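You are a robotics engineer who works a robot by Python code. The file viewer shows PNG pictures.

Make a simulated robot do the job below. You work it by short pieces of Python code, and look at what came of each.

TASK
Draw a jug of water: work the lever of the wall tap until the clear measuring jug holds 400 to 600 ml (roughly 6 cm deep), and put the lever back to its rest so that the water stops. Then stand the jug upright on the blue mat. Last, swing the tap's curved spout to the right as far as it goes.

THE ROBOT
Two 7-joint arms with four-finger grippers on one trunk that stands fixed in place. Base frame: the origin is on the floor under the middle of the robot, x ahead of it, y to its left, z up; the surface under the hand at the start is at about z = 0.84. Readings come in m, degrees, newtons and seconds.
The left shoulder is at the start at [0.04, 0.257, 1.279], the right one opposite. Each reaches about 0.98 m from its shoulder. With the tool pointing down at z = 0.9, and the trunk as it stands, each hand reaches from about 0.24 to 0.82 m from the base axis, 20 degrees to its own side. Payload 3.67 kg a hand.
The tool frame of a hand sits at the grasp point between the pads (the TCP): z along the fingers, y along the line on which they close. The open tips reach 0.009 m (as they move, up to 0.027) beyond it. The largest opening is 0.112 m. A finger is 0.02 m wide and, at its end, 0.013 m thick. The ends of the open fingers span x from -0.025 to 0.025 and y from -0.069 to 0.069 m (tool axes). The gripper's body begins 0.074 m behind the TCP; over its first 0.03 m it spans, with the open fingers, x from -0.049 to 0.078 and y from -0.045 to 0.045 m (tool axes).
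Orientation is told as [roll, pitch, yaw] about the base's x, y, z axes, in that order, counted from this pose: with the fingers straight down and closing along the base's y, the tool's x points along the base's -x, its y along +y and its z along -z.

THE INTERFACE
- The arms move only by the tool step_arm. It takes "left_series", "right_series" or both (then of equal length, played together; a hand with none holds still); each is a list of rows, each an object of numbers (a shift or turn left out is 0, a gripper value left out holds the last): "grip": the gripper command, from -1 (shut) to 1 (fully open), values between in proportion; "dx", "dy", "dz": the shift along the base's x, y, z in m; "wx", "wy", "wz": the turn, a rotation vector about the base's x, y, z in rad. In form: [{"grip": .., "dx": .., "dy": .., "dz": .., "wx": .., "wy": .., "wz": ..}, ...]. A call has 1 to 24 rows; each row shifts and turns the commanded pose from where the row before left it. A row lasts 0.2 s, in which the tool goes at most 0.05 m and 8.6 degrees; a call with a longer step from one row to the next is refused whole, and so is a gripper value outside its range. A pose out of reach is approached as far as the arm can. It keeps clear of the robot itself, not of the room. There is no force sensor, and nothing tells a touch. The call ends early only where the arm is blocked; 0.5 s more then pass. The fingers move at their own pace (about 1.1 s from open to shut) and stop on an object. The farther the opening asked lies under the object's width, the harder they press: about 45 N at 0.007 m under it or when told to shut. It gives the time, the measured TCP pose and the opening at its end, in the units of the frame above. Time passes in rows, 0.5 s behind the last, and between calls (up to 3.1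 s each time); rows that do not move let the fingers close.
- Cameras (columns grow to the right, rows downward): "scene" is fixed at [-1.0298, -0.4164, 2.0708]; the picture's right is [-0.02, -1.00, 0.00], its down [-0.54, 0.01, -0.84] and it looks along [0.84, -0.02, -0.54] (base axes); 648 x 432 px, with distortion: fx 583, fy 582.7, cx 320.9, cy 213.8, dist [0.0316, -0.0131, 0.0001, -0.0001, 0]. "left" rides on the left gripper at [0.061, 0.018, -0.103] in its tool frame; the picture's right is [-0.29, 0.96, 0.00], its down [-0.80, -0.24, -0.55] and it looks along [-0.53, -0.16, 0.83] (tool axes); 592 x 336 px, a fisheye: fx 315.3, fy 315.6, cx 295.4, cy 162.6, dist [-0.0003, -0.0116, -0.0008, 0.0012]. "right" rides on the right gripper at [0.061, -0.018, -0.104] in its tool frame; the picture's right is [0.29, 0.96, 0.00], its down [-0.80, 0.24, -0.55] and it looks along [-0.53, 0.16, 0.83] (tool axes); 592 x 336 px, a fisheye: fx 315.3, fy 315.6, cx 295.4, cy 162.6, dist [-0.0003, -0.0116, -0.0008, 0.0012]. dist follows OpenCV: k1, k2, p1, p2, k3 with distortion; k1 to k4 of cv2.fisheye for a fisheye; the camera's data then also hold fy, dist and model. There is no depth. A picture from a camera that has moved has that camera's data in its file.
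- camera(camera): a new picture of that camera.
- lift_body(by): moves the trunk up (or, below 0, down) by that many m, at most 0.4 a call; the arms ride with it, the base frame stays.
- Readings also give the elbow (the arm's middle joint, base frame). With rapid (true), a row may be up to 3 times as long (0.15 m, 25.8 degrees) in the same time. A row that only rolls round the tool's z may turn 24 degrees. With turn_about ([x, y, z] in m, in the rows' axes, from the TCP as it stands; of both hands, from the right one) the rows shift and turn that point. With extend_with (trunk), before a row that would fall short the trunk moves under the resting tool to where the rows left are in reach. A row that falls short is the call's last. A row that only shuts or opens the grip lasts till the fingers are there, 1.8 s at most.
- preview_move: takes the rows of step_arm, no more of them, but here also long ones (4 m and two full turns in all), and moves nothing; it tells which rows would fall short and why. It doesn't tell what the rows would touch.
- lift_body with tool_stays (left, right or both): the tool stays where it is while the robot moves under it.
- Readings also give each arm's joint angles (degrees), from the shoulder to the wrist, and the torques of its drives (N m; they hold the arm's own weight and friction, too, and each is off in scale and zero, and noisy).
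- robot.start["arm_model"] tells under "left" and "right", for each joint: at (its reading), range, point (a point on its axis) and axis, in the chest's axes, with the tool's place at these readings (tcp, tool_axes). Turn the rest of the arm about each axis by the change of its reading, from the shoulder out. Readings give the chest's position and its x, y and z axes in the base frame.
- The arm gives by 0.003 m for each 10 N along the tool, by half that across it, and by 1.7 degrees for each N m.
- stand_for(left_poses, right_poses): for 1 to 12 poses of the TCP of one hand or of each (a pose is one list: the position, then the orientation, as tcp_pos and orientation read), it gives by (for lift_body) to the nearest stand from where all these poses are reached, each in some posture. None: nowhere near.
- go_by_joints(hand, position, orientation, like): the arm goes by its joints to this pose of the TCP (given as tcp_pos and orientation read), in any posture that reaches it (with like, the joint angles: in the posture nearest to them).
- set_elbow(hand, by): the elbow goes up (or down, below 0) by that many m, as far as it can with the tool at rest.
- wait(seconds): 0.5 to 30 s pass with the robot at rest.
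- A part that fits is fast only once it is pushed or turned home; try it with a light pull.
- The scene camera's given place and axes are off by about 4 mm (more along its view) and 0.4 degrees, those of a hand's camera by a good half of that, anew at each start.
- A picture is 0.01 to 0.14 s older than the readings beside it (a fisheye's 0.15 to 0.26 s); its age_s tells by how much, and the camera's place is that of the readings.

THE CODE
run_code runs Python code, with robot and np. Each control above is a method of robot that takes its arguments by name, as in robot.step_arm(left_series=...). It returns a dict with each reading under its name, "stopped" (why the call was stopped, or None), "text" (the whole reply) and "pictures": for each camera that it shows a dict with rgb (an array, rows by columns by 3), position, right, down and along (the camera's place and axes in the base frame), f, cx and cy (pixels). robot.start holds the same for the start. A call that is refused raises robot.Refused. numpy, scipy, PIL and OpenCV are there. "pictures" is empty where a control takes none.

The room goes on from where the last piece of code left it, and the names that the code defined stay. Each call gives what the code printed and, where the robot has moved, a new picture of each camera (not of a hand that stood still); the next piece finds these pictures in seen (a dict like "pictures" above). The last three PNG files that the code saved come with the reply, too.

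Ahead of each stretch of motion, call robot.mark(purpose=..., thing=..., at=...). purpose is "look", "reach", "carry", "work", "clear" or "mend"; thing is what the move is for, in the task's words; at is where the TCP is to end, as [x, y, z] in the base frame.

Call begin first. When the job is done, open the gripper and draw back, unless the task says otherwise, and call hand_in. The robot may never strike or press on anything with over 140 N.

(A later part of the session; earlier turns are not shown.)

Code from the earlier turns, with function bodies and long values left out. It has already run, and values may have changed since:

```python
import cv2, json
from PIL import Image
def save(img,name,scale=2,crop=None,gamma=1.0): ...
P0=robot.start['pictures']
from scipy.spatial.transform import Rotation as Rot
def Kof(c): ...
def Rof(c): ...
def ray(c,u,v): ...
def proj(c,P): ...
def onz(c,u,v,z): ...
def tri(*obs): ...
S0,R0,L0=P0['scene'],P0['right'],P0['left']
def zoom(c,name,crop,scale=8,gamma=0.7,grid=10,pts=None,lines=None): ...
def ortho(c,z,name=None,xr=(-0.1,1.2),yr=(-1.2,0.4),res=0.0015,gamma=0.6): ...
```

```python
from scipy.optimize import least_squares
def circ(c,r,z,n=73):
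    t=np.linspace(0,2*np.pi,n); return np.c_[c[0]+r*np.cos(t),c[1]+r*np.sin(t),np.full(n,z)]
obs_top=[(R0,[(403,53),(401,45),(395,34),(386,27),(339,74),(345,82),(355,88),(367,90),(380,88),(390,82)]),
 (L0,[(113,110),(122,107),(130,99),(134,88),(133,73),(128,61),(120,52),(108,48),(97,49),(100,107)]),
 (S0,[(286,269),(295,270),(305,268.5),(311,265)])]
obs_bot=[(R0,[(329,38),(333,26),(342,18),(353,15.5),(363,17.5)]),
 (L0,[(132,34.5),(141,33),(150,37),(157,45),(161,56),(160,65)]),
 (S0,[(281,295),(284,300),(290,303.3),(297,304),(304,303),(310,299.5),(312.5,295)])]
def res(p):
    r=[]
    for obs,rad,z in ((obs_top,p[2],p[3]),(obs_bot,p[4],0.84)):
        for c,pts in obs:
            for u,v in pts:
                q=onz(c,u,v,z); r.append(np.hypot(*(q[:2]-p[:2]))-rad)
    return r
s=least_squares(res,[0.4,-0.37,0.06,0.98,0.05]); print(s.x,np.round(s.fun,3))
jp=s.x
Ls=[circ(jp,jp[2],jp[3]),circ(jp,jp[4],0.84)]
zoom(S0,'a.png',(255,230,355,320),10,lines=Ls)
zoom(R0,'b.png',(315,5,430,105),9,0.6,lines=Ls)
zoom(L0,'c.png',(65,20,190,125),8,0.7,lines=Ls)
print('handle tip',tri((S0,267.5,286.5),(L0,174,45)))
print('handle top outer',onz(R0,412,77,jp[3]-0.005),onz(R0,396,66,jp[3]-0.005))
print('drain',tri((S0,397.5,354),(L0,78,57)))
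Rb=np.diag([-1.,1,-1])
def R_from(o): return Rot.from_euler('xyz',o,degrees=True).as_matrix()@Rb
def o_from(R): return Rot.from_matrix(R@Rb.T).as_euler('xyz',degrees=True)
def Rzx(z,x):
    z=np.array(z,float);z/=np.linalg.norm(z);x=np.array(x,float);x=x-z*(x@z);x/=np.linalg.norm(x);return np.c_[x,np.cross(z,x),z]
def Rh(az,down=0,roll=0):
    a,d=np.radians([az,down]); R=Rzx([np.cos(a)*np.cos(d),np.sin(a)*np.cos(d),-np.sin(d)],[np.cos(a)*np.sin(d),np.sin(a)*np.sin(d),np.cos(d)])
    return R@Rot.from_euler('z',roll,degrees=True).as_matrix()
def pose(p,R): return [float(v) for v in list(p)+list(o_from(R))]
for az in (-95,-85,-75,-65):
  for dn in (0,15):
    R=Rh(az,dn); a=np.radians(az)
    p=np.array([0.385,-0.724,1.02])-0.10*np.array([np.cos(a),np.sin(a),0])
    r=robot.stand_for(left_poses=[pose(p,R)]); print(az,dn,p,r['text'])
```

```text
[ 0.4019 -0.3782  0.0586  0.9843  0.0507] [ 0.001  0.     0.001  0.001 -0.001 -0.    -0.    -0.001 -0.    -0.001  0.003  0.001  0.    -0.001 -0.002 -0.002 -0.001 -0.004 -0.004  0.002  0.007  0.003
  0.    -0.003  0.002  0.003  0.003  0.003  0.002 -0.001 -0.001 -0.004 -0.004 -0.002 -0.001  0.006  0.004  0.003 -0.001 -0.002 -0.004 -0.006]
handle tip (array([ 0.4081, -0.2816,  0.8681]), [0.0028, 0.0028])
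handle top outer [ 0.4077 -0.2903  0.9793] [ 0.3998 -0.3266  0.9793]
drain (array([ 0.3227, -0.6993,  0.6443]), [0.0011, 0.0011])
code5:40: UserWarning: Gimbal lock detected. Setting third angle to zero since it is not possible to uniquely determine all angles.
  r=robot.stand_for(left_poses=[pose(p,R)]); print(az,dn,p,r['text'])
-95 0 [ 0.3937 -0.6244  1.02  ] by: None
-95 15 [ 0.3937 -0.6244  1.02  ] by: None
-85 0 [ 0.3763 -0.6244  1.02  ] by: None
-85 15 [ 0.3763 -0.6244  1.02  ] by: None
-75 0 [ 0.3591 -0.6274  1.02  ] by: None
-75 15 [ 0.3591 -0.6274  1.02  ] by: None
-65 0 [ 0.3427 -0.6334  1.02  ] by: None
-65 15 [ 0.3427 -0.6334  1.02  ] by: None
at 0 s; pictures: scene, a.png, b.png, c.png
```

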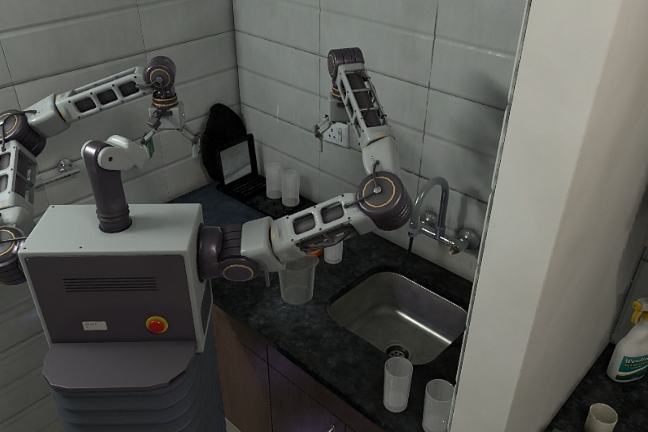

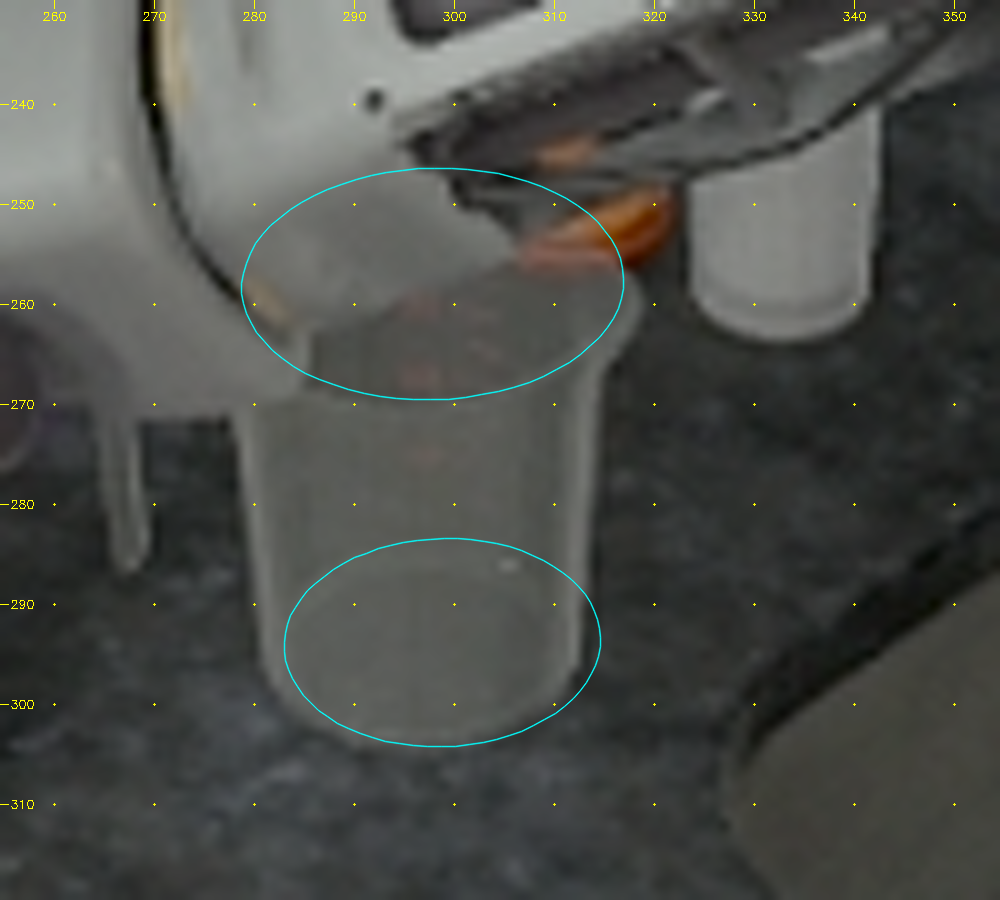

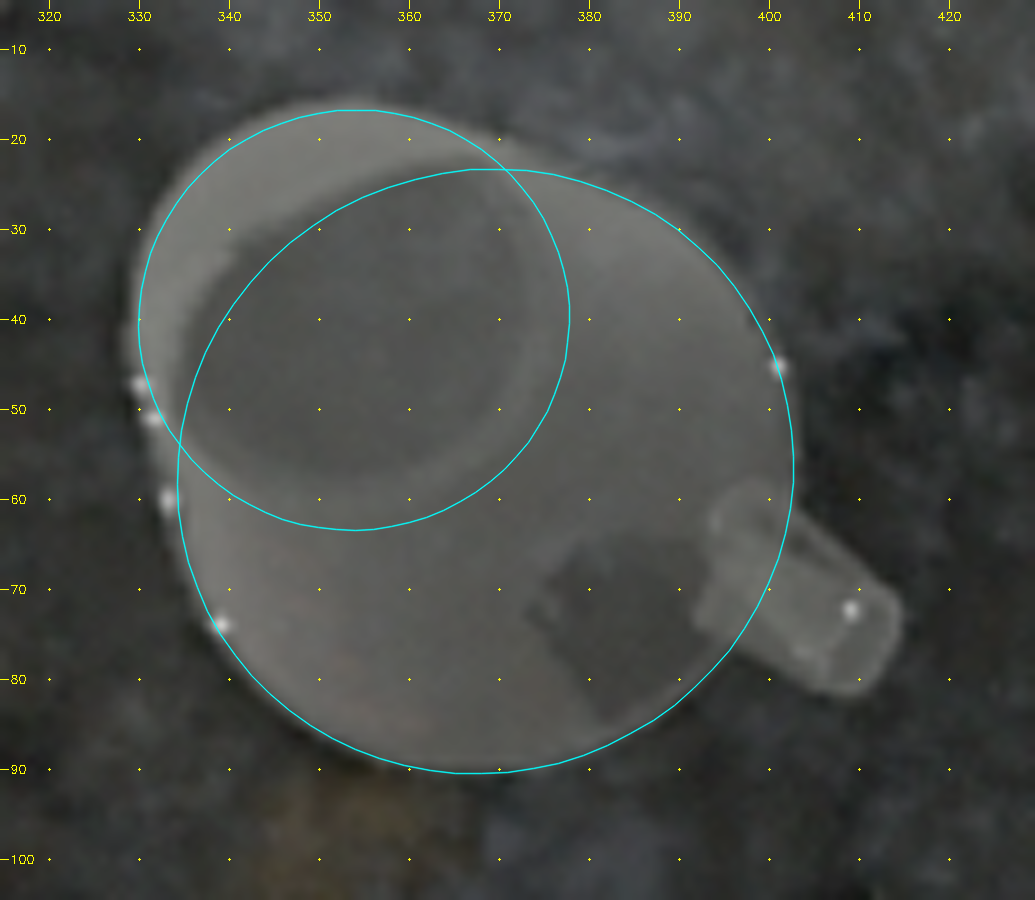

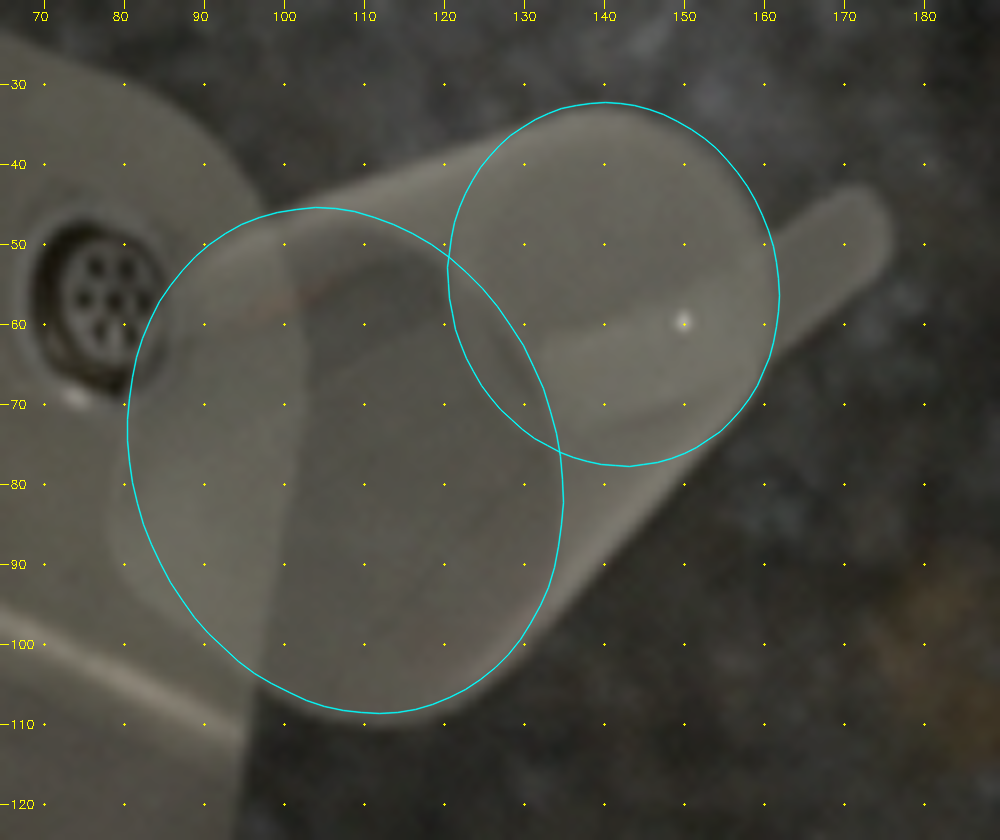

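```python
import warnings; warnings.filterwarnings('ignore')
from scipy.spatial.transform import Slerp
from scipy.interpolate import CubicSpline, PchipInterpolator
last=dict(robot.start)
AM=robot.start['arm_model']
def fk(q,hand='right',st=None):
    st=st or last; m=AM[hand]; R=np.eye(3); t=np.zeros(3); pts=[]
    for i in range(7):
        a=np.array(m['axis'][i],float); a/=np.linalg.norm(a); p=np.array(m['point'][i],float)
        pts.append(R@p+t)
        Ri=Rot.from_rotvec(a*np.radians(q[i]-m['at'][i])).as_matrix()
        t=t+R@(p-Ri@p); R=R@Ri
    pts.append(R@np.array(m['tcp'])+t)
    C=np.array(st['chest axes']).T; c=np.array(st['chest position'])
    return np.array(pts)@C.T+c, C@R@np.array(m['tool_axes']).T
def cur(hand='right'): return np.array(last[hand+'_tcp_pos'],float),R_from(last[hand+'_orientation'])
def path(wps,start=None,v=0.04,w=7.0,ramp=2,hand='right'):
    """wps: list of (p,R,grip or None); smooth path, eased ends; returns poses per row"""
    p0,Rs0=start or cur(hand)
    Ps=np.array([p0]+[np.array(x[0],float) for x in wps]); Rs=[Rs0]+[x[1] for x in wps]
    d=[max(np.linalg.norm(Ps[i+1]-Ps[i])/v,np.degrees(Rot.from_matrix(Rs[i+1]@Rs[i].T).magnitude())/w,1e-3) for i in range(len(wps))]
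    T=np.r_[0,np.cumsum(d)]
    fp=PchipInterpolator(T,Ps) if len(wps)>1 else (lambda t:Ps[0]+(Ps[1]-Ps[0])*np.asarray(t)[:,None]/T[1])
    fr=Slerp(T,Rot.from_matrix(Rs))
    n=max(1,int(np.ceil(T[-1]))+ramp)
    while True:
        wt=np.array([min(1,(i+1)/(ramp+1),(n-i)/(ramp+1)) for i in range(n)]); ts=np.clip(np.cumsum(wt)/wt.sum()*T[-1],0,T[-1])
        P=fp(ts); RR=fr(ts).as_matrix()
        dp=np.linalg.norm(np.diff(np.r_[[p0],P],axis=0),axis=1).max()
        if dp<=min(0.049,v*1.25): break
        n+=1
    G=[wps[min(np.searchsorted(T,t-1e-9)-1,len(wps)-1)][2] if len(wps[0])>2 else None for t in ts]
    return [(P[i],RR[i],G[i]) for i in range(n)]
def rows(poses,start=None,hand='right'):
    p,R=start or cur(hand); out=[]
    for q,Q,g in poses:
        d=q-p; wv=Rot.from_matrix(Q@R.T).as_rotvec()
        r=dict(dx=float(d[0]),dy=float(d[1]),dz=float(d[2]),wx=float(wv[0]),wy=float(wv[1]),wz=float(wv[2]))
        if g is not None: r['grip']=float(g)
        out.append(r); p,R=q,Q
    return out
def gripv(wd): return 2*wd/0.112-1
def show(r):
    print({k:r[k] for k in r if k in('time','stopped','right_tcp_pos','right_orientation','right_opening','right_joint angles','right_joint torques','right_elbow','chest position')})
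Rg=Rh(-93,75,180); print(o_from(Rg),Rg)
pg=np.array([0.406,-0.288,0.97])
pre=pg-0.10*Rg[:,2]
ps=path([(pre,Rg,gripv(0.07))]); print(len(ps))
r=robot.preview_move(right_series=rows(ps)); print(r)
```

```text
[  0. -15. -93.] [[ 0.0506  0.9986 -0.0135]
 [ 0.9646 -0.0523 -0.2585]
 [-0.2588 -0.     -0.9659]]
16
{'stopped': None, 'text': 'every row is in reach', 'every row is in reach': '', 'pictures': {}}
at 0 s; pictures: scene
```

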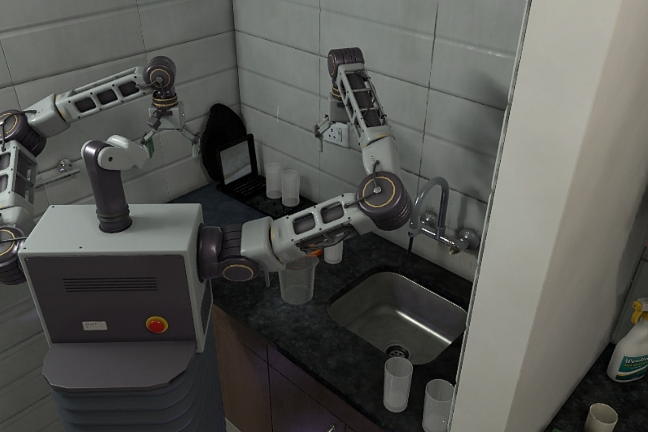

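```python
rng=np.array(AM['right']['range'])
def ik(p,R,q0,hand='right',it=30,st=None):
    q=np.array(q0,float); rg=np.array(AM[hand]['range'])
    for _ in range(it):
        P,Q=fk(q,hand,st); e=np.r_[p-P[-1],0.3*Rot.from_matrix(R@Q.T).as_rotvec()]
        if np.linalg.norm(e)<2e-4: break
        J=np.zeros((6,7))
        for i in range(7):
            q2=q.copy();q2[i]+=0.1;P2,Q2=fk(q2,hand,st);J[:,i]=np.r_[P2[-1]-P[-1],0.3*Rot.from_matrix(Q2@Q.T).as_rotvec()]/0.1
        mid=rg.mean(1);h=(rg[:,1]-rg[:,0])/2; u=(q-mid)/h
        g=-3*np.sign(u)*np.maximum(abs(u)-0.7,0)/0.3
        Jp=J.T@np.linalg.inv(J@J.T+1e-8*np.eye(6))
        dq=Jp@e+(np.eye(7)-Jp@J)@g*min(1,np.linalg.norm(e)/0.02)
        dq*=min(1,8/abs(dq).max()); q=np.clip(q+dq,rg[:,0],rg[:,1])
    return q,np.linalg.norm(e)
def simulate(seq,q=None,start=None):
    q=np.array(q if q is not None else last['right_joint angles']); s=start or cur()
    for name,p,R in seq:
        for pp,RR,_ in path([(p,R,None)],s,v=0.05,w=10,ramp=0): q,e=ik(pp,RR,q)
        P,_=fk(q); print(name,np.round(q),round(e,4),'elbow',P[3],'wrist',P[5]); s=(np.array(p,float),R)
    return q
Rs_=Rh(-55,75,180)
simulate([('pre',pre,Rg),('grasp',pg,Rg),('up',pg+[0,0,0.05],Rg),('over',[0.29,-0.60,1.02],Rs_),('sink',[0.32,-0.635,0.78],Rs_),('out',[0.30,-0.61,0.92],Rs_),
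 ('prelever',[0.47,-0.67,0.97],Rh(-65,20,180)),('lever',[0.50,-0.735,0.945],Rh(-65,20,180)),('lever L',[0.53,-0.70,0.96],Rh(-65,20,180+40)),('lever R',[0.47,-0.77,0.96],Rh(-65,20,180-40)),
 ('out',[0.30,-0.61,0.92],Rs_),('over',[0.29,-0.60,1.02],Rs_),('mat',[0.62,-0.2,0.97],Rh(0,75,180)),('spout',[0.42,-0.68,1.14],Rh(-70,30,180)),('spout end',[0.39,-0.92,1.14],Rh(-70,30,180))])
```

```text
pre [-28. 146.  23. 131. 113. -62. 152.] 0.0 elbow [ 0.2058 -0.4406  1.532 ] wrist [ 0.4105 -0.2049  1.2806]
grasp [-40. 147.  18. 129.  99. -52. 160.] 0.0001 elbow [ 0.2569 -0.44    1.4902] wrist [ 0.4091 -0.2308  1.184 ]
up [-33. 143.  20. 131. 104. -59. 155.] 0.0 elbow [ 0.222  -0.4611  1.5035] wrist [ 0.4091 -0.2308  1.234 ]
over [ 21. 137. -58. 132.  94. -37.  69.] 0.0 elbow [-0.0312 -0.5152  1.5099] wrist [ 0.2572 -0.5531  1.234 ]
sink [  7. 100. -60. 107.  59. -33.  89.] 0.0 elbow [ 0.0522 -0.6076  1.3182] wrist [ 0.2872 -0.5881  0.994 ]
out [ 11. 124. -59. 125.  75. -32.  84.] 0.0 elbow [ 0.0239 -0.5644  1.4526] wrist [ 0.2672 -0.563   1.134 ]
prelever [ 13.  90. -47. 113.   3. -82. 120.] 0.0 elbow [ 0.0676 -0.6081  1.2595] wrist [ 0.3821 -0.4813  1.0458]
lever [ 14.  85. -46.  99.   1. -72. 117.] 0.0 elbow [ 0.0755 -0.6045  1.2306] wrist [ 0.4121 -0.5463  1.0208]
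lever L [ 14.  79. -41. 100.  -0. -77. 150.] 0.0 elbow [ 0.0865 -0.5974  1.1997] wrist [ 0.4421 -0.5114  1.0359]
lever R [ 11.  93. -48. 101.   4. -67.  82.] 0.0001 elbow [ 0.063  -0.6091  1.277 ] wrist [ 0.3821 -0.5813  1.0359]
out [ 18. 122. -63. 125.  74. -35.  83.] 0.0 elbow [ 0.0059 -0.5708  1.4379] wrist [ 0.2672 -0.5631  1.134 ]
over [ 24. 136. -60. 132.  92. -39.  69.] 0.0 elbow [-0.0415 -0.5211  1.4995] wrist [ 0.2572 -0.5531  1.234 ]
mat [ 44.  36. -44. 100.  45. -96.  41.] 0.0 elbow [ 0.2631 -0.4465  1.0829] wrist [ 0.5627 -0.2     1.184 ]
spout [ 24. 119. -42. 126.  40. -75. 113.] 0.0 elbow [ 0.0022 -0.5759  1.4263] wrist [ 0.3545 -0.4997  1.2508]
spout end [ 23. 119. -55.  94.  43. -42.  99.] 0.0 elbow [ 0.0001 -0.5777  1.4218] wrist [ 0.3245 -0.7397  1.2508]
at 0 s; pictures: none, as the robot has not moved
```

```python
for dn,ro in ((75,0),(90,180),(85,0),(60,0)):
    print('---',dn,ro)
    Rg_=Rh(-93,dn,ro);Rs_=Rh(-55,dn,ro)
    simulate([('pre',pg-0.1*Rg_[:,2],Rg_),('grasp',pg,Rg_),('over',[0.29,-0.60,1.02],Rs_),('sink',[0.32,-0.635,0.78],Rs_),('out',[0.30,-0.61,0.92],Rs_),
 ('lever',[0.50,-0.735,0.945],Rh(-65,20,ro)),
 ('out',[0.30,-0.61,0.92],Rs_),('over',[0.29,-0.60,1.02],Rs_),('mat',[0.62,-0.2,0.97],Rh(-10,dn,ro)),('spout',[0.42,-0.68,1.14],Rh(-70,30,ro))])
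```

```text
--- 75 0
pre [-35. 136.  31. 131. 105. -72. -24.] 0.0 elbow [ 0.2127 -0.4904  1.4809] wrist [ 0.4103 -0.2049  1.2806]
grasp [-46. 136.  25. 129.  92. -63. -19.] 0.0 elbow [ 0.2482 -0.4909  1.4431] wrist [ 0.409  -0.2308  1.184 ]
over [  22.  137.  -58.  132.   94.  -37. -111.] 0.0 elbow [-0.0318 -0.5155  1.5094] wrist [ 0.2571 -0.5531  1.234 ]
sink [  7. 100. -60. 107.  59. -33. -91.] 0.0 elbow [ 0.0519 -0.6076  1.318 ] wrist [ 0.2871 -0.5881  0.994 ]
out [ 11. 124. -59. 125.  74. -32. -96.] 0.0 elbow [ 0.0232 -0.5647  1.4521] wrist [ 0.2671 -0.5631  1.134 ]
lever [ 14.  85. -47.  99.   1. -72. -63.] 0.0 elbow [ 0.0757 -0.6046  1.2311] wrist [ 0.412  -0.5464  1.0208]
out [  7. 125. -57. 125.  75. -30. -95.] 0.0001 elbow [ 0.0347 -0.5602  1.4606] wrist [ 0.2671 -0.5631  1.134 ]
over [  16.  140.  -57.  132.   97.  -33. -112.] 0.0 elbow [-0.0136 -0.5047  1.5257] wrist [ 0.2571 -0.5531  1.234 ]
mat [ -63.  147.   41.   99.   94.  -50. -109.] 0.0002 elbow [ 0.3242 -0.4303  1.3979] wrist [ 0.5636 -0.1903  1.184 ]
spout [ 13. 125. -37. 126.  43. -69. -61.] 0.0 elbow [ 0.0223 -0.5548  1.4686] wrist [ 0.3544 -0.4998  1.2508]
--- 90 180
pre [-18. 132.  12. 132. 116. -57. 139.] 0.0 elbow [ 0.1468 -0.5125  1.499 ] wrist [ 0.4061 -0.2881  1.2915]
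grasp [-35. 136.  11. 130. 104. -44. 146.] 0.0 elbow [ 0.2124 -0.4968  1.4736] wrist [ 0.4061 -0.288   1.1915]
over [ 23. 131. -57. 121. 115. -51.  49.] 0.0 elbow [-0.0255 -0.5395  1.4812] wrist [ 0.2901 -0.6     1.2415]
sink [  7.  98. -56.  97.  93. -41.  56.] 0.0 elbow [ 0.0559 -0.6088  1.302 ] wrist [ 0.32   -0.635   1.0015]
out [ 13. 119. -57. 115. 106. -43.  54.] 0.0 elbow [ 0.0232 -0.5762  1.4295] wrist [ 0.3    -0.61    1.1415]
lever [  3.  83. -34.  99.   0. -72. 115.] 0.0 elbow [ 0.0703 -0.6037  1.2222] wrist [ 0.4121 -0.5463  1.0208]
out [  8. 121. -54. 115. 109. -40.  53.] 0.0 elbow [ 0.037  -0.5708  1.4415] wrist [ 0.3001 -0.61    1.1415]
over [ 18. 133. -55. 121. 119. -48.  47.] 0.0 elbow [-0.0103 -0.5302  1.4977] wrist [ 0.29   -0.6     1.2415]
mat [-66. 147.  45.  87. 114. -60.  52.] 0.029 elbow [ 0.3302 -0.4291  1.3843] wrist [ 0.6234 -0.2207  1.2073]
spout [ 11. 127. -36. 126.  44. -68. 121.] 0.0 elbow [ 0.0284 -0.5484  1.4788] wrist [ 0.3545 -0.4997  1.2508]
--- 85 0
pre [-29. 125.  25. 132. 106. -69. -32.] 0.0001 elbow [ 0.1677 -0.5381  1.4512] wrist [ 0.4075 -0.26    1.2903]
grasp [-42. 128.  22. 130.  94. -57. -27.] 0.0 elbow [ 0.2129 -0.5269  1.4281] wrist [ 0.407  -0.2688  1.1907]
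over [  26.  132.  -59.  125.  107.  -48. -125.] 0.0 elbow [-0.039  -0.5367  1.4803] wrist [ 0.2789 -0.5843  1.2407]
sink [  11.   99.  -61.  101.   83.  -37. -115.] 0.0 elbow [ 0.0512 -0.6086  1.3076] wrist [ 0.3089 -0.6193  1.0007]
out [  17.  120.  -60.  118.   96.  -40. -117.] 0.0 elbow [ 0.0122 -0.5751  1.4302] wrist [ 0.2889 -0.5943  1.1407]
lever [ 12.  84. -44.  99.   1. -72. -63.] 0.0 elbow [ 0.0749 -0.6045  1.2298] wrist [ 0.412  -0.5464  1.0208]
out [  12.  122.  -57.  118.   98.  -37. -118.] 0.0001 elbow [ 0.0247 -0.5706  1.4413] wrist [ 0.2889 -0.5943  1.1407]
over [  21.  134.  -57.  125.  110.  -45. -126.] 0.0 elbow [-0.0254 -0.5286  1.4956] wrist [ 0.2789 -0.5843  1.2407]
mat [ -66.  147.   45.   92.  107.  -57. -122.] 0.0094 elbow [ 0.3302 -0.4291  1.3843] wrist [ 0.6024 -0.2034  1.1954]
spout [ 13. 126. -37. 126.  43. -69. -61.] 0.0 elbow [ 0.0234 -0.5537  1.4704] wrist [ 0.3544 -0.4998  1.2508]
--- 60 0
pre [-46. 147.  41. 127. 103. -83. -13.] 0.0002 elbow [ 0.2791 -0.4305  1.4735] wrist [ 0.4145 -0.1276  1.2485]
grasp [-54. 144.  32. 127.  90. -76. -11.] 0.0 elbow [ 0.2942 -0.45    1.4312] wrist [ 0.4118 -0.1774  1.1618]
over [ 14. 142. -59. 140.  53. -30. -71.] 0.0 elbow [-0.0067 -0.4938  1.5376] wrist [ 0.2265 -0.5093  1.2119]
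sink [ 11.  99. -68. 112.  22. -40. -59.] 0.0 elbow [ 0.0473 -0.6087  1.3077] wrist [ 0.2565 -0.5443  0.9719]
out [ 14. 122. -65. 132.  35. -39. -62.] 0.0 elbow [ 0.0144 -0.5696  1.4418] wrist [ 0.2365 -0.5193  1.1119]
lever [ 17.  85. -50.  99.   1. -72. -63.] 0.0 elbow [ 0.0768 -0.6047  1.2327] wrist [ 0.412  -0.5464  1.0208]
out [ 12. 123. -63. 132.  34. -38. -61.] 0.0001 elbow [ 0.0205 -0.5678  1.4461] wrist [ 0.2365 -0.5193  1.1119]
over [ 13. 143. -58. 140.  53. -29. -70.] 0.0 elbow [-0.0015 -0.4909  1.5411] wrist [ 0.2265 -0.5093  1.2119]
mat [-61. 147.  37. 109.  66. -46. -85.] 0.0 elbow [ 0.3187 -0.432   1.4082] wrist [ 0.511  -0.1808  1.1619]
spout [ 14. 124. -37. 126.  42. -70. -62.] 0.0 elbow [ 0.0196 -0.5577  1.4636] wrist [ 0.3544 -0.4998  1.2508]
at 0 s; pictures: none, as the robot has not moved
```

```python
p_,R_=cur(); 
camR=Rof(R0)@R_; camT=R_.T@(R0['position']-p_); print(camR,camT)
def vcam(p,R,hand='right'):
    c=dict(R0); M=camR@R.T; c['right'],c['down'],c['along']=M; c['position']=np.array(p)+R@camT; return c
Rg=Rh(-93,85,180); pg=np.array([0.406,-0.290,0.968]); pre=pg-0.09*Rg[:,2]
feat=np.array([[0.385,-0.724,1.1],[0.49,-0.835,1.03],[0.503,-0.739,1.0],[0.503,-0.742,0.92],[0.323,-0.70,0.645],[0.402,-0.378,0.98],[0.407,-0.285,0.98]])
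full=path([(pre,Rg,gripv(0.06))],ramp=0)
for i,(p,R,g) in enumerate(full):
    print(i,p,np.round(o_from(R)),np.round(proj(vcam(p,R),feat)).astype(int).tolist())
```

```text
[[ 0.2899  0.957   0.0003]
 [-0.7966  0.2416 -0.5541]
 [-0.5304  0.1604  0.8325]] [ 0.0596 -0.0194 -0.1049]
0 [ 0.3769 -0.4967  1.3607] [-0. -0. -7.] [[117, 20], [85, 73], [140, 79], [157, 64], [221, -30], [369, 48], [420, 65]]
1 [ 0.3791 -0.4802  1.3374] [ -0.  -1. -13.] [[100, 42], [80, 98], [136, 97], [153, 81], [211, -23], [367, 40], [423, 51]]
2 [ 0.3814 -0.4637  1.3141] [ -1.  -1. -20.] [[86, 69], [79, 124], [134, 118], [151, 98], [201, -13], [362, 33], [424, 38]]
3 [ 0.3837 -0.4472  1.2908] [ -1.  -1. -27.] [[75, 98], [81, 152], [134, 140], [151, 117], [192, -2], [356, 27], [423, 26]]
4 [ 0.386  -0.4307  1.2674] [ -1.  -2. -33.] [[68, 131], [86, 180], [136, 163], [153, 138], [184, 11], [347, 24], [419, 14]]
5 [ 0.3882 -0.4142  1.2441] [ -1.  -2. -40.] [[66, 165], [94, 207], [141, 187], [158, 159], [178, 26], [337, 24], [412, 4]]
6 [ 0.3905 -0.3977  1.2208] [ -1.  -2. -46.] [[69, 200], [106, 235], [150, 211], [165, 181], [174, 43], [325, 27], [403, -4]]
7 [ 0.3928 -0.3812  1.1975] [ -1.  -3. -53.] [[77, 234], [121, 261], [161, 236], [174, 203], [173, 62], [311, 35], [391, -9]]
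8 [ 0.395  -0.3647  1.1742] [ -1.  -3. -60.] [[90, 268], [140, 286], [175, 259], [187, 224], [173, 81], [298, 47], [377, -10]]
9 [ 0.3973 -0.3482  1.1509] [ -1.  -4. -66.] [[107, 300], [161, 309], [193, 282], [202, 245], [177, 101], [286, 65], [362, -7]]
10 [ 0.3996 -0.3317  1.1276] [ -1.  -4. -73.] [[128, 329], [185, 331], [213, 303], [220, 265], [183, 121], [275, 88], [345, 2]]
11 [ 0.4019 -0.3152  1.1043] [ -1.  -4. -80.] [[152, 356], [211, 350], [236, 323], [241, 284], [193, 141], [267, 116], [329, 19]]
12 [ 0.4041 -0.2987  1.081 ] [ -0.  -5. -86.] [[180, 380], [239, 367], [261, 341], [264, 301], [205, 160], [263, 149], [313, 43]]
13 [ 0.4064 -0.2822  1.0577] [  0.  -5. -93.] [[210, 402], [270, 382], [288, 356], [289, 316], [220, 179], [264, 185], [301, 76]]
at 0 s; pictures: none, as the robot has not moved
```

```python
cmd={'right':cur()}
def run(poses,hand='right',verbose=True,**kw):
    global last
    rs=rows(poses,cmd.get(hand) or cur(hand),hand)
    for i in range(0,len(rs),24):
        r=robot.step_arm(**{hand+'_series':rs[i:i+24]},**kw); last.update(r)
        if r['stopped']:
            print('STOPPED',r['text']); cmd[hand]=cur(hand); return r
    cmd[hand]=(np.array(poses[-1][0]),poses[-1][1])
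    if verbose:
        show(r); p,R=cur(hand); print('err',p-cmd[hand][0],np.degrees(Rot.from_matrix(R@cmd[hand][1].T).as_rotvec()))
    return r
def go(wps,hand='right',**kw): return run(path(wps,cmd.get(hand) or cur(hand),hand=hand,**kw),hand)
robot.mark(purpose='reach',thing='measuring jug',at=[float(x) for x in pg])
pm,Rm,_=full[5]
r=go([(pm,Rm,gripv(0.05))],ramp=1)
print(r['text'])
```

```text
{'stopped': None, 'time': 2.6, 'right_tcp_pos': [0.3871, -0.4122, 1.247], 'right_orientation': [-1.3, -2.1, -39.6], 'right_opening': 0.0496, 'right_joint angles': [19.1, 125.3, -3.8, 123.3, 124.9, -86.1, 64.5], 'right_joint torques': [10.43, 13.28, 6.62, -6.48, -0.1, 0.01, 0.08], 'right_elbow': [0.0047, -0.5452, 1.4794], 'chest position': [0.0047, -0.0026, 1.2797]}
err [-0.0011  0.002   0.0029] [-0.2692  0.1221  0.207 ]
time: 2.6
left_tcp_pos: [0.4278, -0.0463, 1.3443]
left_orientation: [0.0, 0.1, 0.1]
left_opening: 0.1119
left_joint angles: [114.1, 16.3, -75.7, 92.8, -64.6, 108.5, -96.3]
left_joint torques: [19.46, 2.68, 11.3, -2.57, -0.06, -0.04, 0.08]
left_elbow: [0.3538, 0.3235, 1.43]
right_tcp_pos: [0.3871, -0.4122, 1.247]
right_orientation: [-1.3, -2.1, -39.6]
right_opening: 0.0496
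right_joint angles: [19.1, 125.3, -3.8, 123.3, 124.9, -86.1, 64.5]
right_joint torques: [10.43, 13.28, 6.62, -6.48, -0.1, 0.01, 0.08]
right_elbow: [0.0047, -0.5452, 1.4794]
right joints allow a turn about the tool's z of: [120.0, -240.0]
trunk travel left (down, up): [-0.4, 0.114]
chest position: [0.0047, -0.0026, 1.2797]
chest axes: [[1.0, 0.0, -0.0035], [0.0, 1.0, 0.0017], [0.0035, -0.0017, 1.0]]
at 3 s; pictures: scene, right
```

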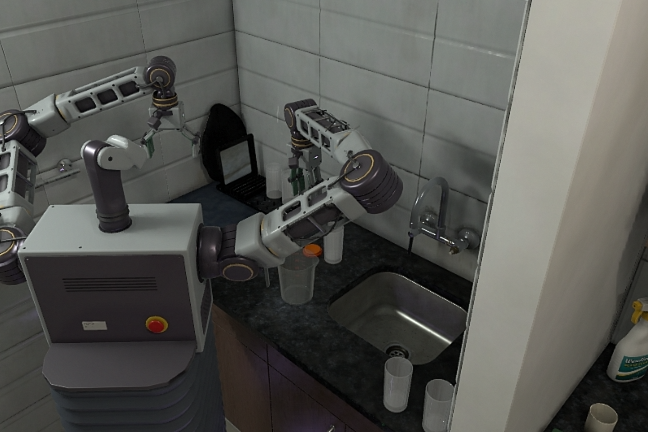

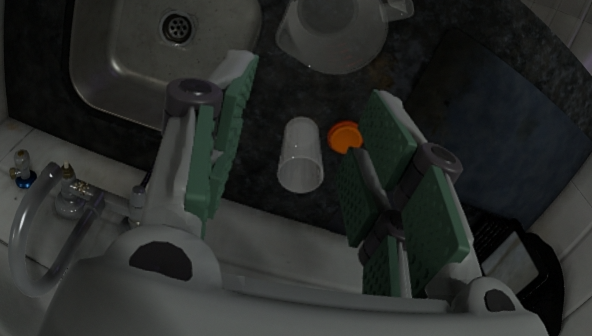

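```python
def snap(name,n=1):
    ims=[]
    for _ in range(n):
        r=robot.camera(camera=name); c=dict(r['pictures'][name]); ims.append(c['rgb'].astype(float))
    c['rgb']=np.clip(np.mean(ims,0).round(),0,255).astype(np.uint8)
    if n>1: print('noise',np.std(ims[0]-ims[1]))
    snap.r=r
    return c
R1=snap('right',4); print(snap.r['text'],R1['position'],seen['right']['position'])
S1=snap('scene',4)
zoom(R1,'a.png',(0,130,170,310),6,0.55)
zoom(R1,'b.png',(40,0,280,150),5,0.55)
zoom(R1,'c.png',(265,0,425,90),7,0.55)
```

```text
noise 1.1504237533347537
taken [ 0.3275 -0.3846  1.3495] [ 0.3275 -0.3846  1.3495]
noise 1.0970230195102895
at 3 s; pictures: a.png, b.png, c.png
```

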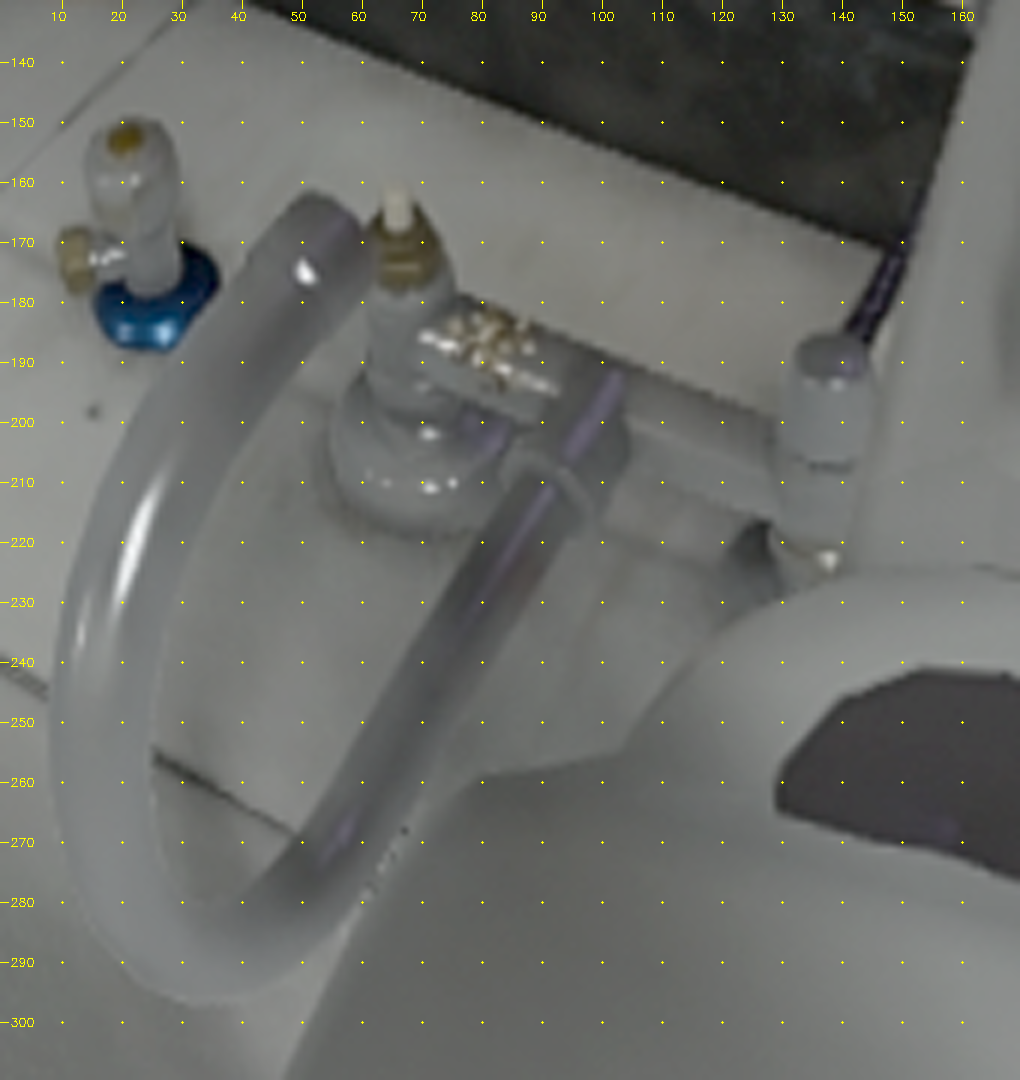

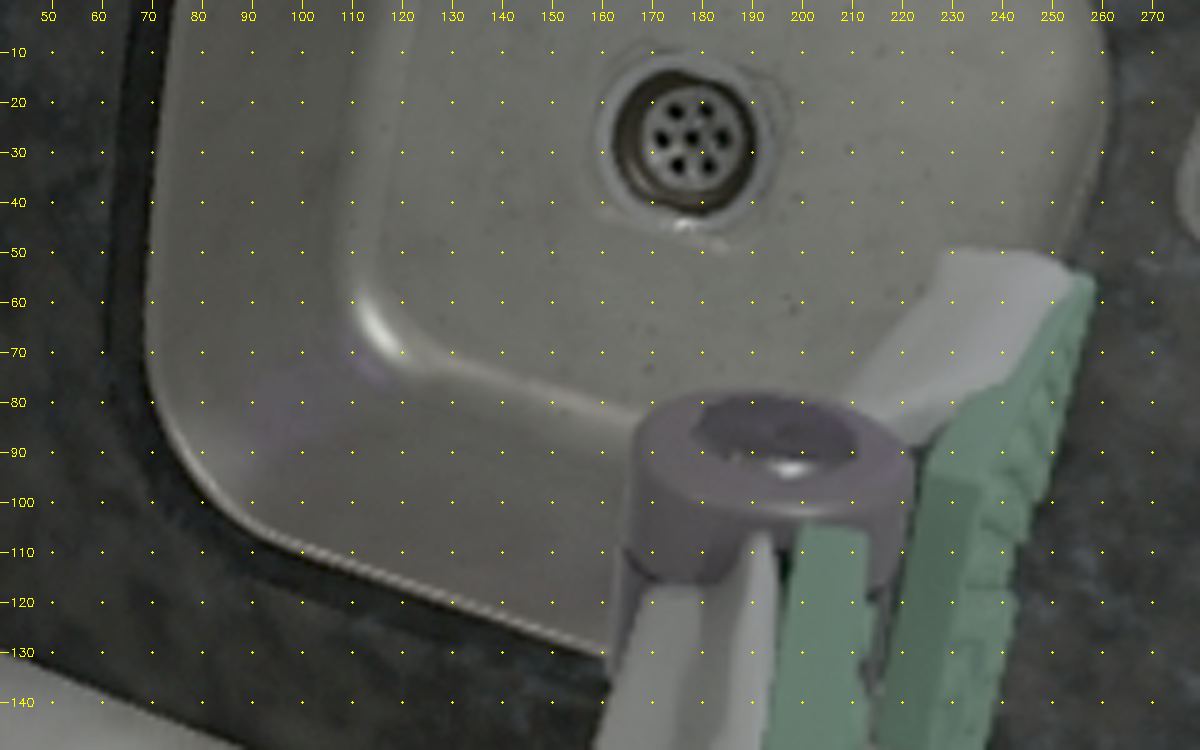

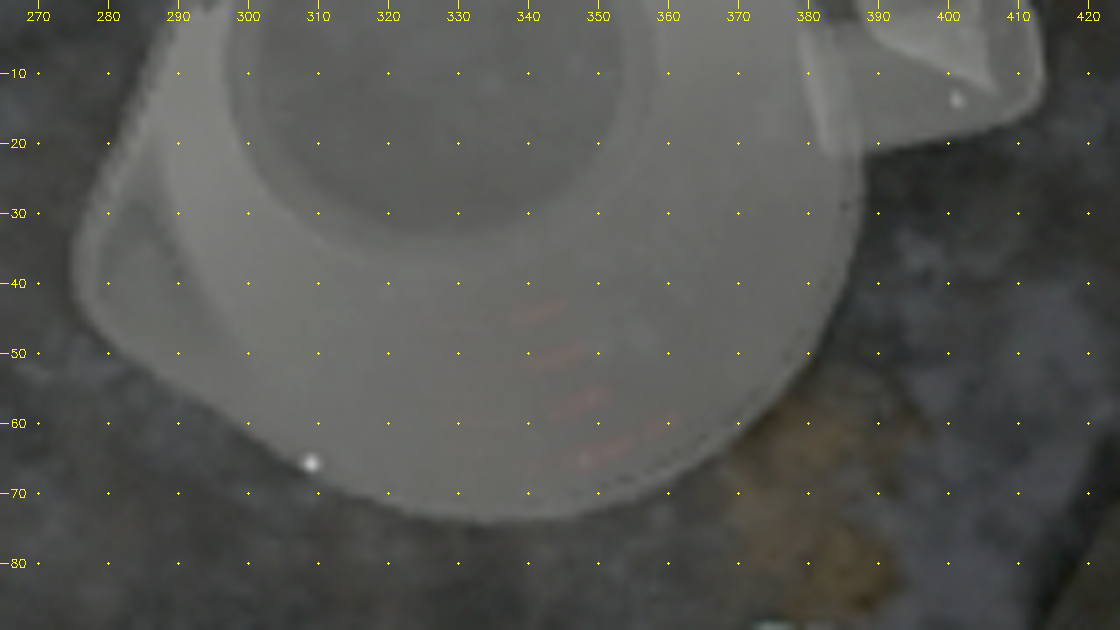

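```python
def patch(c,x,y,z,half,res=0.002):
    g=np.arange(-half,half+1)*res; X,Y=np.meshgrid(x+g,y+g,indexing='ij')
    uv=proj(c,np.c_[X.ravel(),Y.ravel(),np.full(X.size,z)]).astype(np.float32).reshape(X.shape+(2,))
    a=cv2.remap(c['rgb'].astype(np.float32).mean(2),uv[...,0],uv[...,1],cv2.INTER_CUBIC)
    a=cv2.GaussianBlur(a,(0,0),1.3); return a-cv2.GaussianBlur(a,(0,0),8)
def match(ca,cb,x,y,z=0.84,half=15,srch=10,res=0.002):
    A=patch(ca,x,y,z,half+8)[8:-8,8:-8];B=patch(cb,x,y,z,half+srch)
    if A.std()<0.3 or A.std()>6 or B.std()>8: return None
    M=cv2.matchTemplate(B,A,cv2.TM_CCOEFF_NORMED); i,j=np.unravel_index(M.argmax(),M.shape)
    if M[i,j]<0.75 or min(i,j)==0 or max(i,j)==2*srch: return None
    di=0.5*(M[i-1,j]-M[i+1,j])/(M[i-1,j]-2*M[i,j]+M[i+1,j]);dj=0.5*(M[i,j-1]-M[i,j+1])/(M[i,j-1]-2*M[i,j]+M[i,j+1])
    return np.array([(i+di-srch)*res,(j+dj-srch)*res]),M[i,j]
views={'S':S1,'R0':R0,'R1':R1,'L0':L0}
def inimg(c,P,m=8):
    u,v=proj(c,P)[0]; h,w=c['rgb'].shape[:2]; return m<u<w-m and m<v<h-m
def counter_matches(pairs):
    out=[]
    for a,b in pairs:
        ds=[]
        for x in np.arange(0.0,0.95,0.04):
            for y in np.arange(-0.95,0.2,0.04):
                bb=-0.72*x+0.69*y; aa=-0.69*x-0.72*y
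                if not(-0.93<bb<-0.39) or (0.06<aa<0.5 and -0.9<bb<-0.52): continue
                if not(inimg(views[a],[x,y,.84]) and inimg(views[b],[x,y,.84])): continue
                m=match(views[a],views[b],x,y)
                if m: 
                    ds.append(m[0]); out.append([(a,*proj(views[a],[x,y,.84])[0]),(b,*proj(views[b],[x+m[0][0],y+m[0][1],.84])[0])])
        if ds: print(a,b,len(ds),np.median(ds,0),np.std(ds,0))
    return out
CM=counter_matches([('R0','R1'),('R0','L0'),('R1','L0'),('R0','S'),('L0','S'),('R1','S')])
zoom(S1,'a.png',(395,165,495,275),10)
zoom(S1,'b.png',(320,255,480,375),7)
zoom(S1,'c.png',(255,230,355,320),10)
```

```text
R0 R1 44 [0.002  0.0032] [0.0015 0.0012]
R0 L0 79 [ 0.0023 -0.001 ] [0.0018 0.0022]
R1 L0 93 [ 0.0013 -0.0043] [0.0011 0.0023]
R0 S 18 [-0.0052  0.0099] [0.0024 0.0015]
L0 S 16 [-0.0051  0.0073] [0.0017 0.0008]
R1 S 6 [-0.004  0.004] [0.0008 0.002 ]
at 3 s; pictures: a.png, b.png, c.png
```

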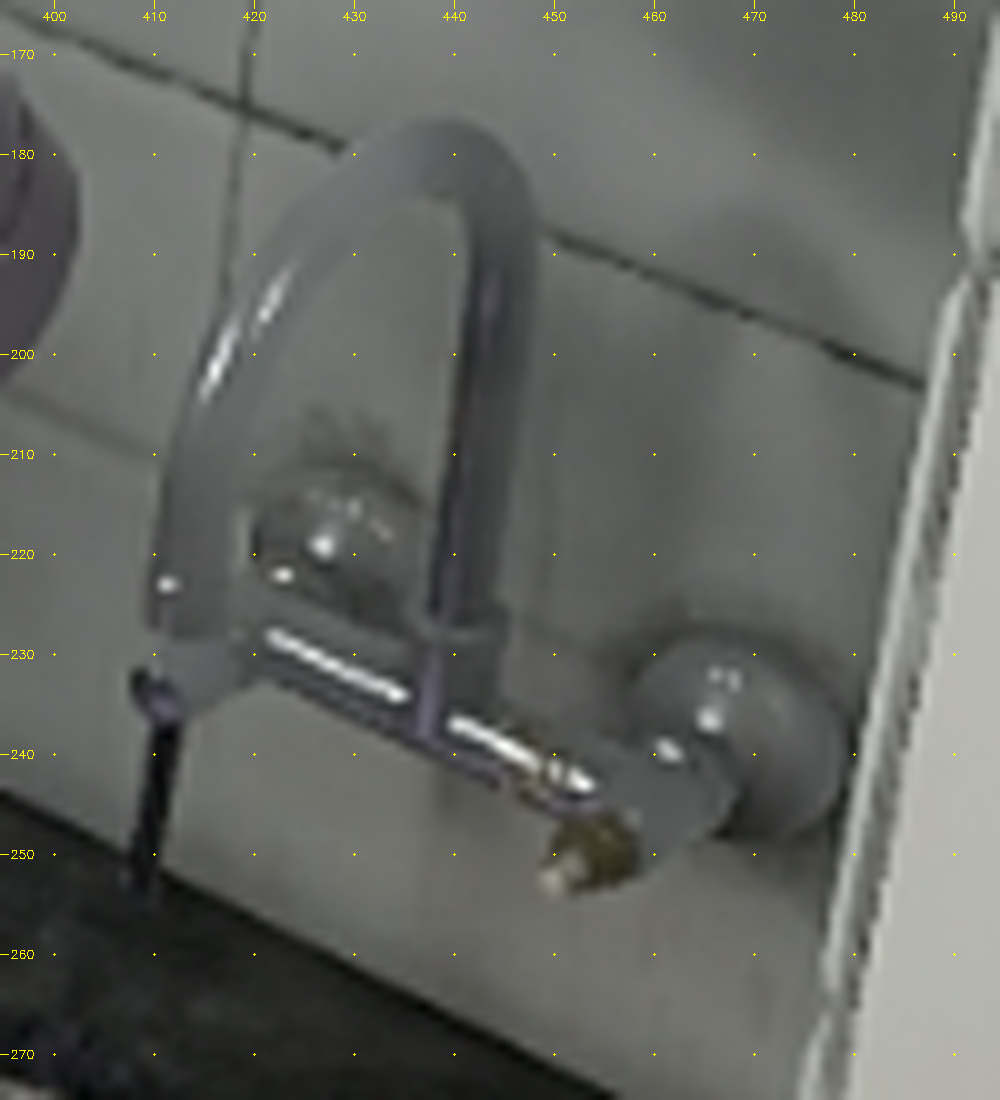

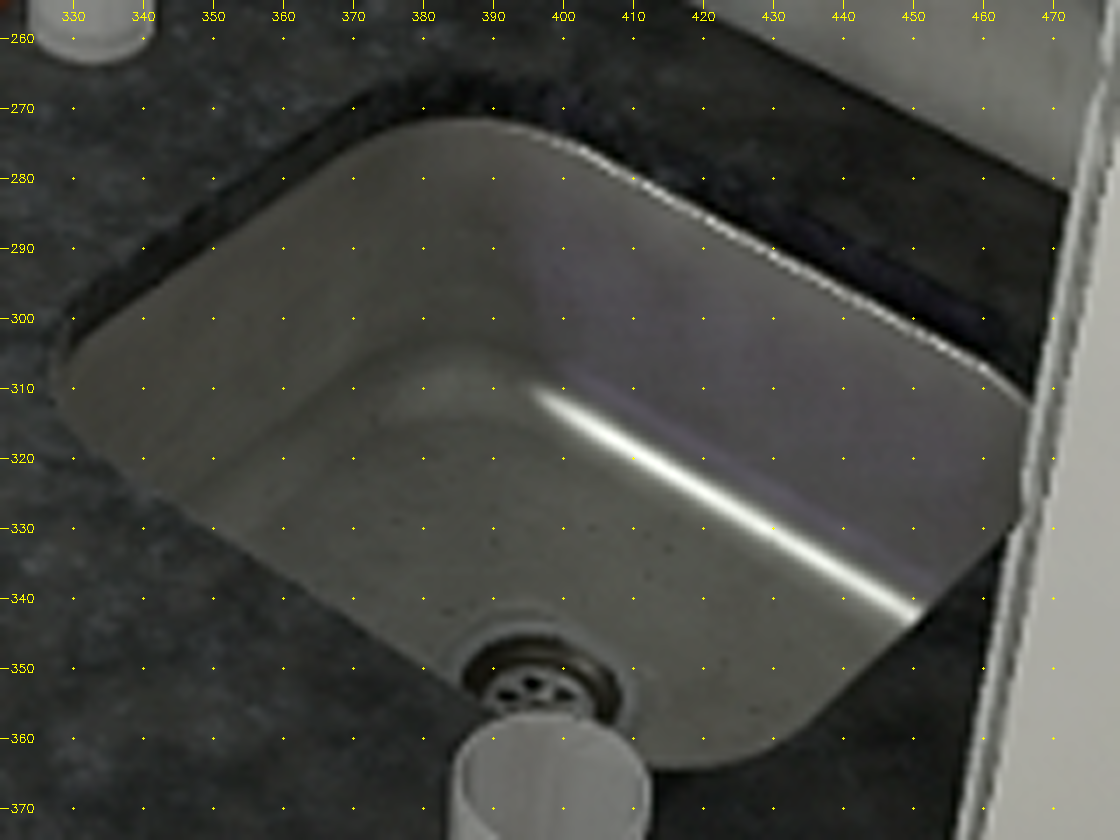

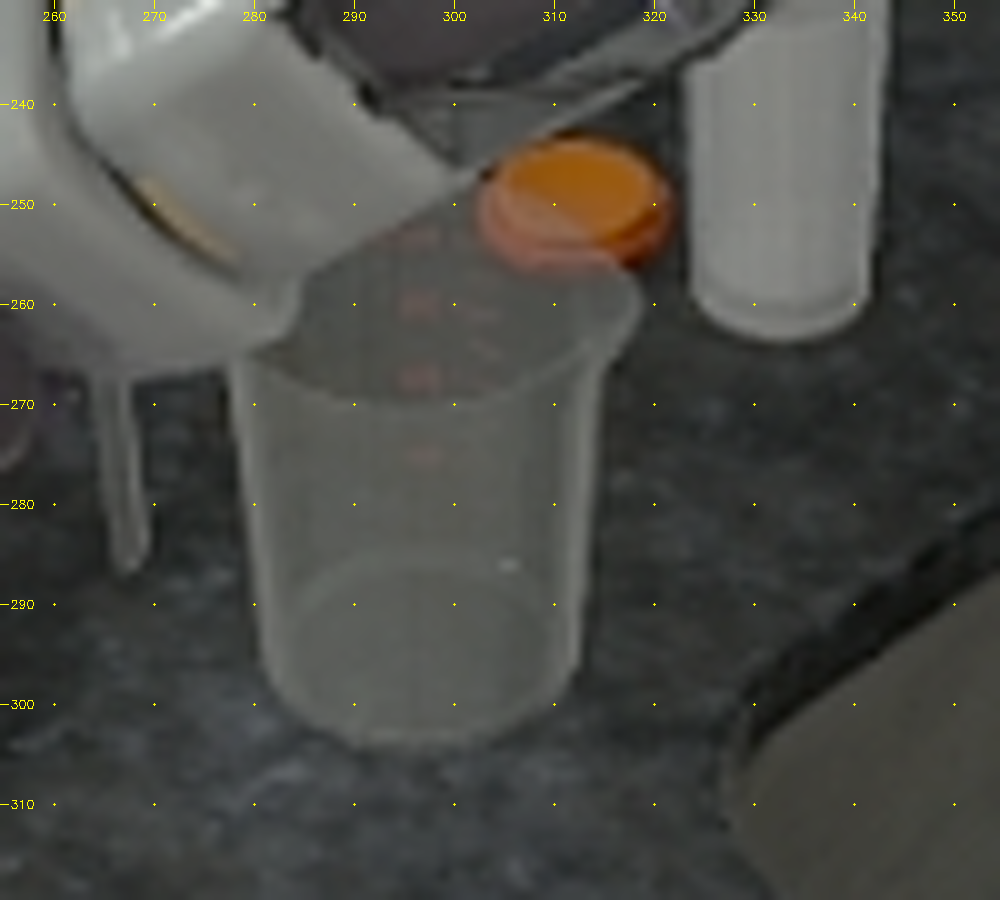

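```python
def adj(c,d):
    M=Rof(c); o=dict(c); M2=Rot.from_rotvec(d[:3]).as_matrix()@M
    o['right'],o['down'],o['along']=M2; o['position']=np.array(c['position'])+M.T@d[3:]; return o
def rays(c,uv):
    return np.array([ray(c,u,v)[1] for u,v in uv])
def bundle(CM,FP,views):
    names=list(views); cams=['S','R','L']; 
    loc=lambda n,u,v: Rof(views[n])@ray(views[n],u,v)[1]
    CMl=[[(n,loc(n,u,v)) for n,u,v in t] for t in CM]; FPl={k:[(n,loc(n,u,v)) for n,u,v in t] for k,t in FP.items()}
    A=np.array([names.index(t[0][0]) for t in CMl]);B=np.array([names.index(t[1][0]) for t in CMl])
    da=np.array([t[0][1] for t in CMl]);db=np.array([t[1][1] for t in CMl])
    sig=np.r_[[np.radians(.4)]*3,[.004]*3,[np.radians(.25)]*3,[.0025]*3,[np.radians(.25)]*3,[.0025]*3,np.tile([np.radians(.08)]*3+[.0006]*3,len(names))]
    def build(x): return {n:adj(views[n],x[6*cams.index(n[0]):6*cams.index(n[0])+6]+x[18+6*i:24+6*i]) for i,n in enumerate(names)}
    def f(x):
        V=build(x[:-1]*sig); z=0.84+x[-1]*0.005
        Ms=np.array([Rof(V[n]) for n in names]);Os=np.array([V[n]['position'] for n in names])
        def hit(I,d):
            w=np.einsum('nij,ni->nj',Ms[I],d); return Os[I]+w*((z-Os[I][:,2])/w[:,2])[:,None]
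        r=[((hit(A,da)-hit(B,db))[:,:2]/0.003).ravel()]
        for k,t in FPl.items():
            Am=np.zeros((3,3));b=np.zeros(3);rs=[]
            for n,d in t:
                i=names.index(n);w=Ms[i].T@d;M=np.eye(3)-np.outer(w,w);s=0.003 if n[0]in'SL' else 0.0015;Am+=M/s**2;b+=M@Os[i]/s**2;rs.append((Os[i],M/s))
            p=np.linalg.solve(Am,b); f.P[k]=(p,[round(float(np.linalg.norm(M@(p-o))),1) for o,M in rs])
            r+=[M@(p-o) for o,M in rs]
        return np.r_[np.concatenate(r),x]
    f.P={}
    s=least_squares(f,np.zeros(len(sig)+1),loss='soft_l1',f_scale=2); f(s.x)
    x=s.x[:-1]*sig
    print('counter z',0.84+s.x[-1]*0.005); 
    for i,cn in enumerate(cams): print(cn,np.degrees(x[6*i:6*i+3]),x[6*i+3:6*i+6])
    for k,v in f.P.items(): print(k,v)
    return build(x),{cn:x[6*i:6*i+6] for i,cn in enumerate(cams)},{k:v[0] for k,v in f.P.items()}
FP={'drain':[('S',396.3,354.8),('L0',78.7,57),('R1',178,27.2)],
 'hub':[('S',410.3,234),('L0',26.5,176),('R1',137.5,189)],
 'spindle':[('S',450,252.7),('R1',65.7,162.5)],
 'tip':[('S',413,226.3),('R1',55,166.5),('R0',130,3)],
 'collar':[('S',441.3,226.8),('R1',91,211),('R0',87.5,52.5)],
 'levertip':[('S',408.5,255),('L0',44,159),('R1',153,163)],
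 'levertop':[('S',411.4,237.5),('L0',31,175.3),('R1',142.5,185.5)]}
V,CAL,PT=bundle(CM,FP,views)
```

```text
counter z 0.8413539405490533
S [ 0.0221 -0.1669  0.2263] [-0.0005 -0.0043  0.0014]
R [-0.0069 -0.0825 -0.1987] [ 0.0004 -0.      0.004 ]
L [-0.0071 -0.0434  0.1182] [ 0.0005 -0.0008 -0.0021]
drain (array([ 0.3241, -0.7006,  0.6442]), [0.4, 0.4, 0.1])
hub (array([ 0.5025, -0.7439,  1.0026]), [0.1, 0.1, 0.1])
spindle (array([ 0.4038, -0.8517,  1.0017]), [0.4, 0.2])
tip (array([ 0.3805, -0.7208,  1.1159]), [0.7, 2.9, 3.0])
collar (array([ 0.4899, -0.8342,  1.0383]), [0.9, 0.5, 0.9])
levertip (array([ 0.5051, -0.75  ,  0.9218]), [2.1, 1.0, 1.4])
levertop (array([ 0.5103, -0.7499,  0.9831]), [0.1, 0.8, 0.4])
at 3 s; pictures: none, as the robot has not moved
```

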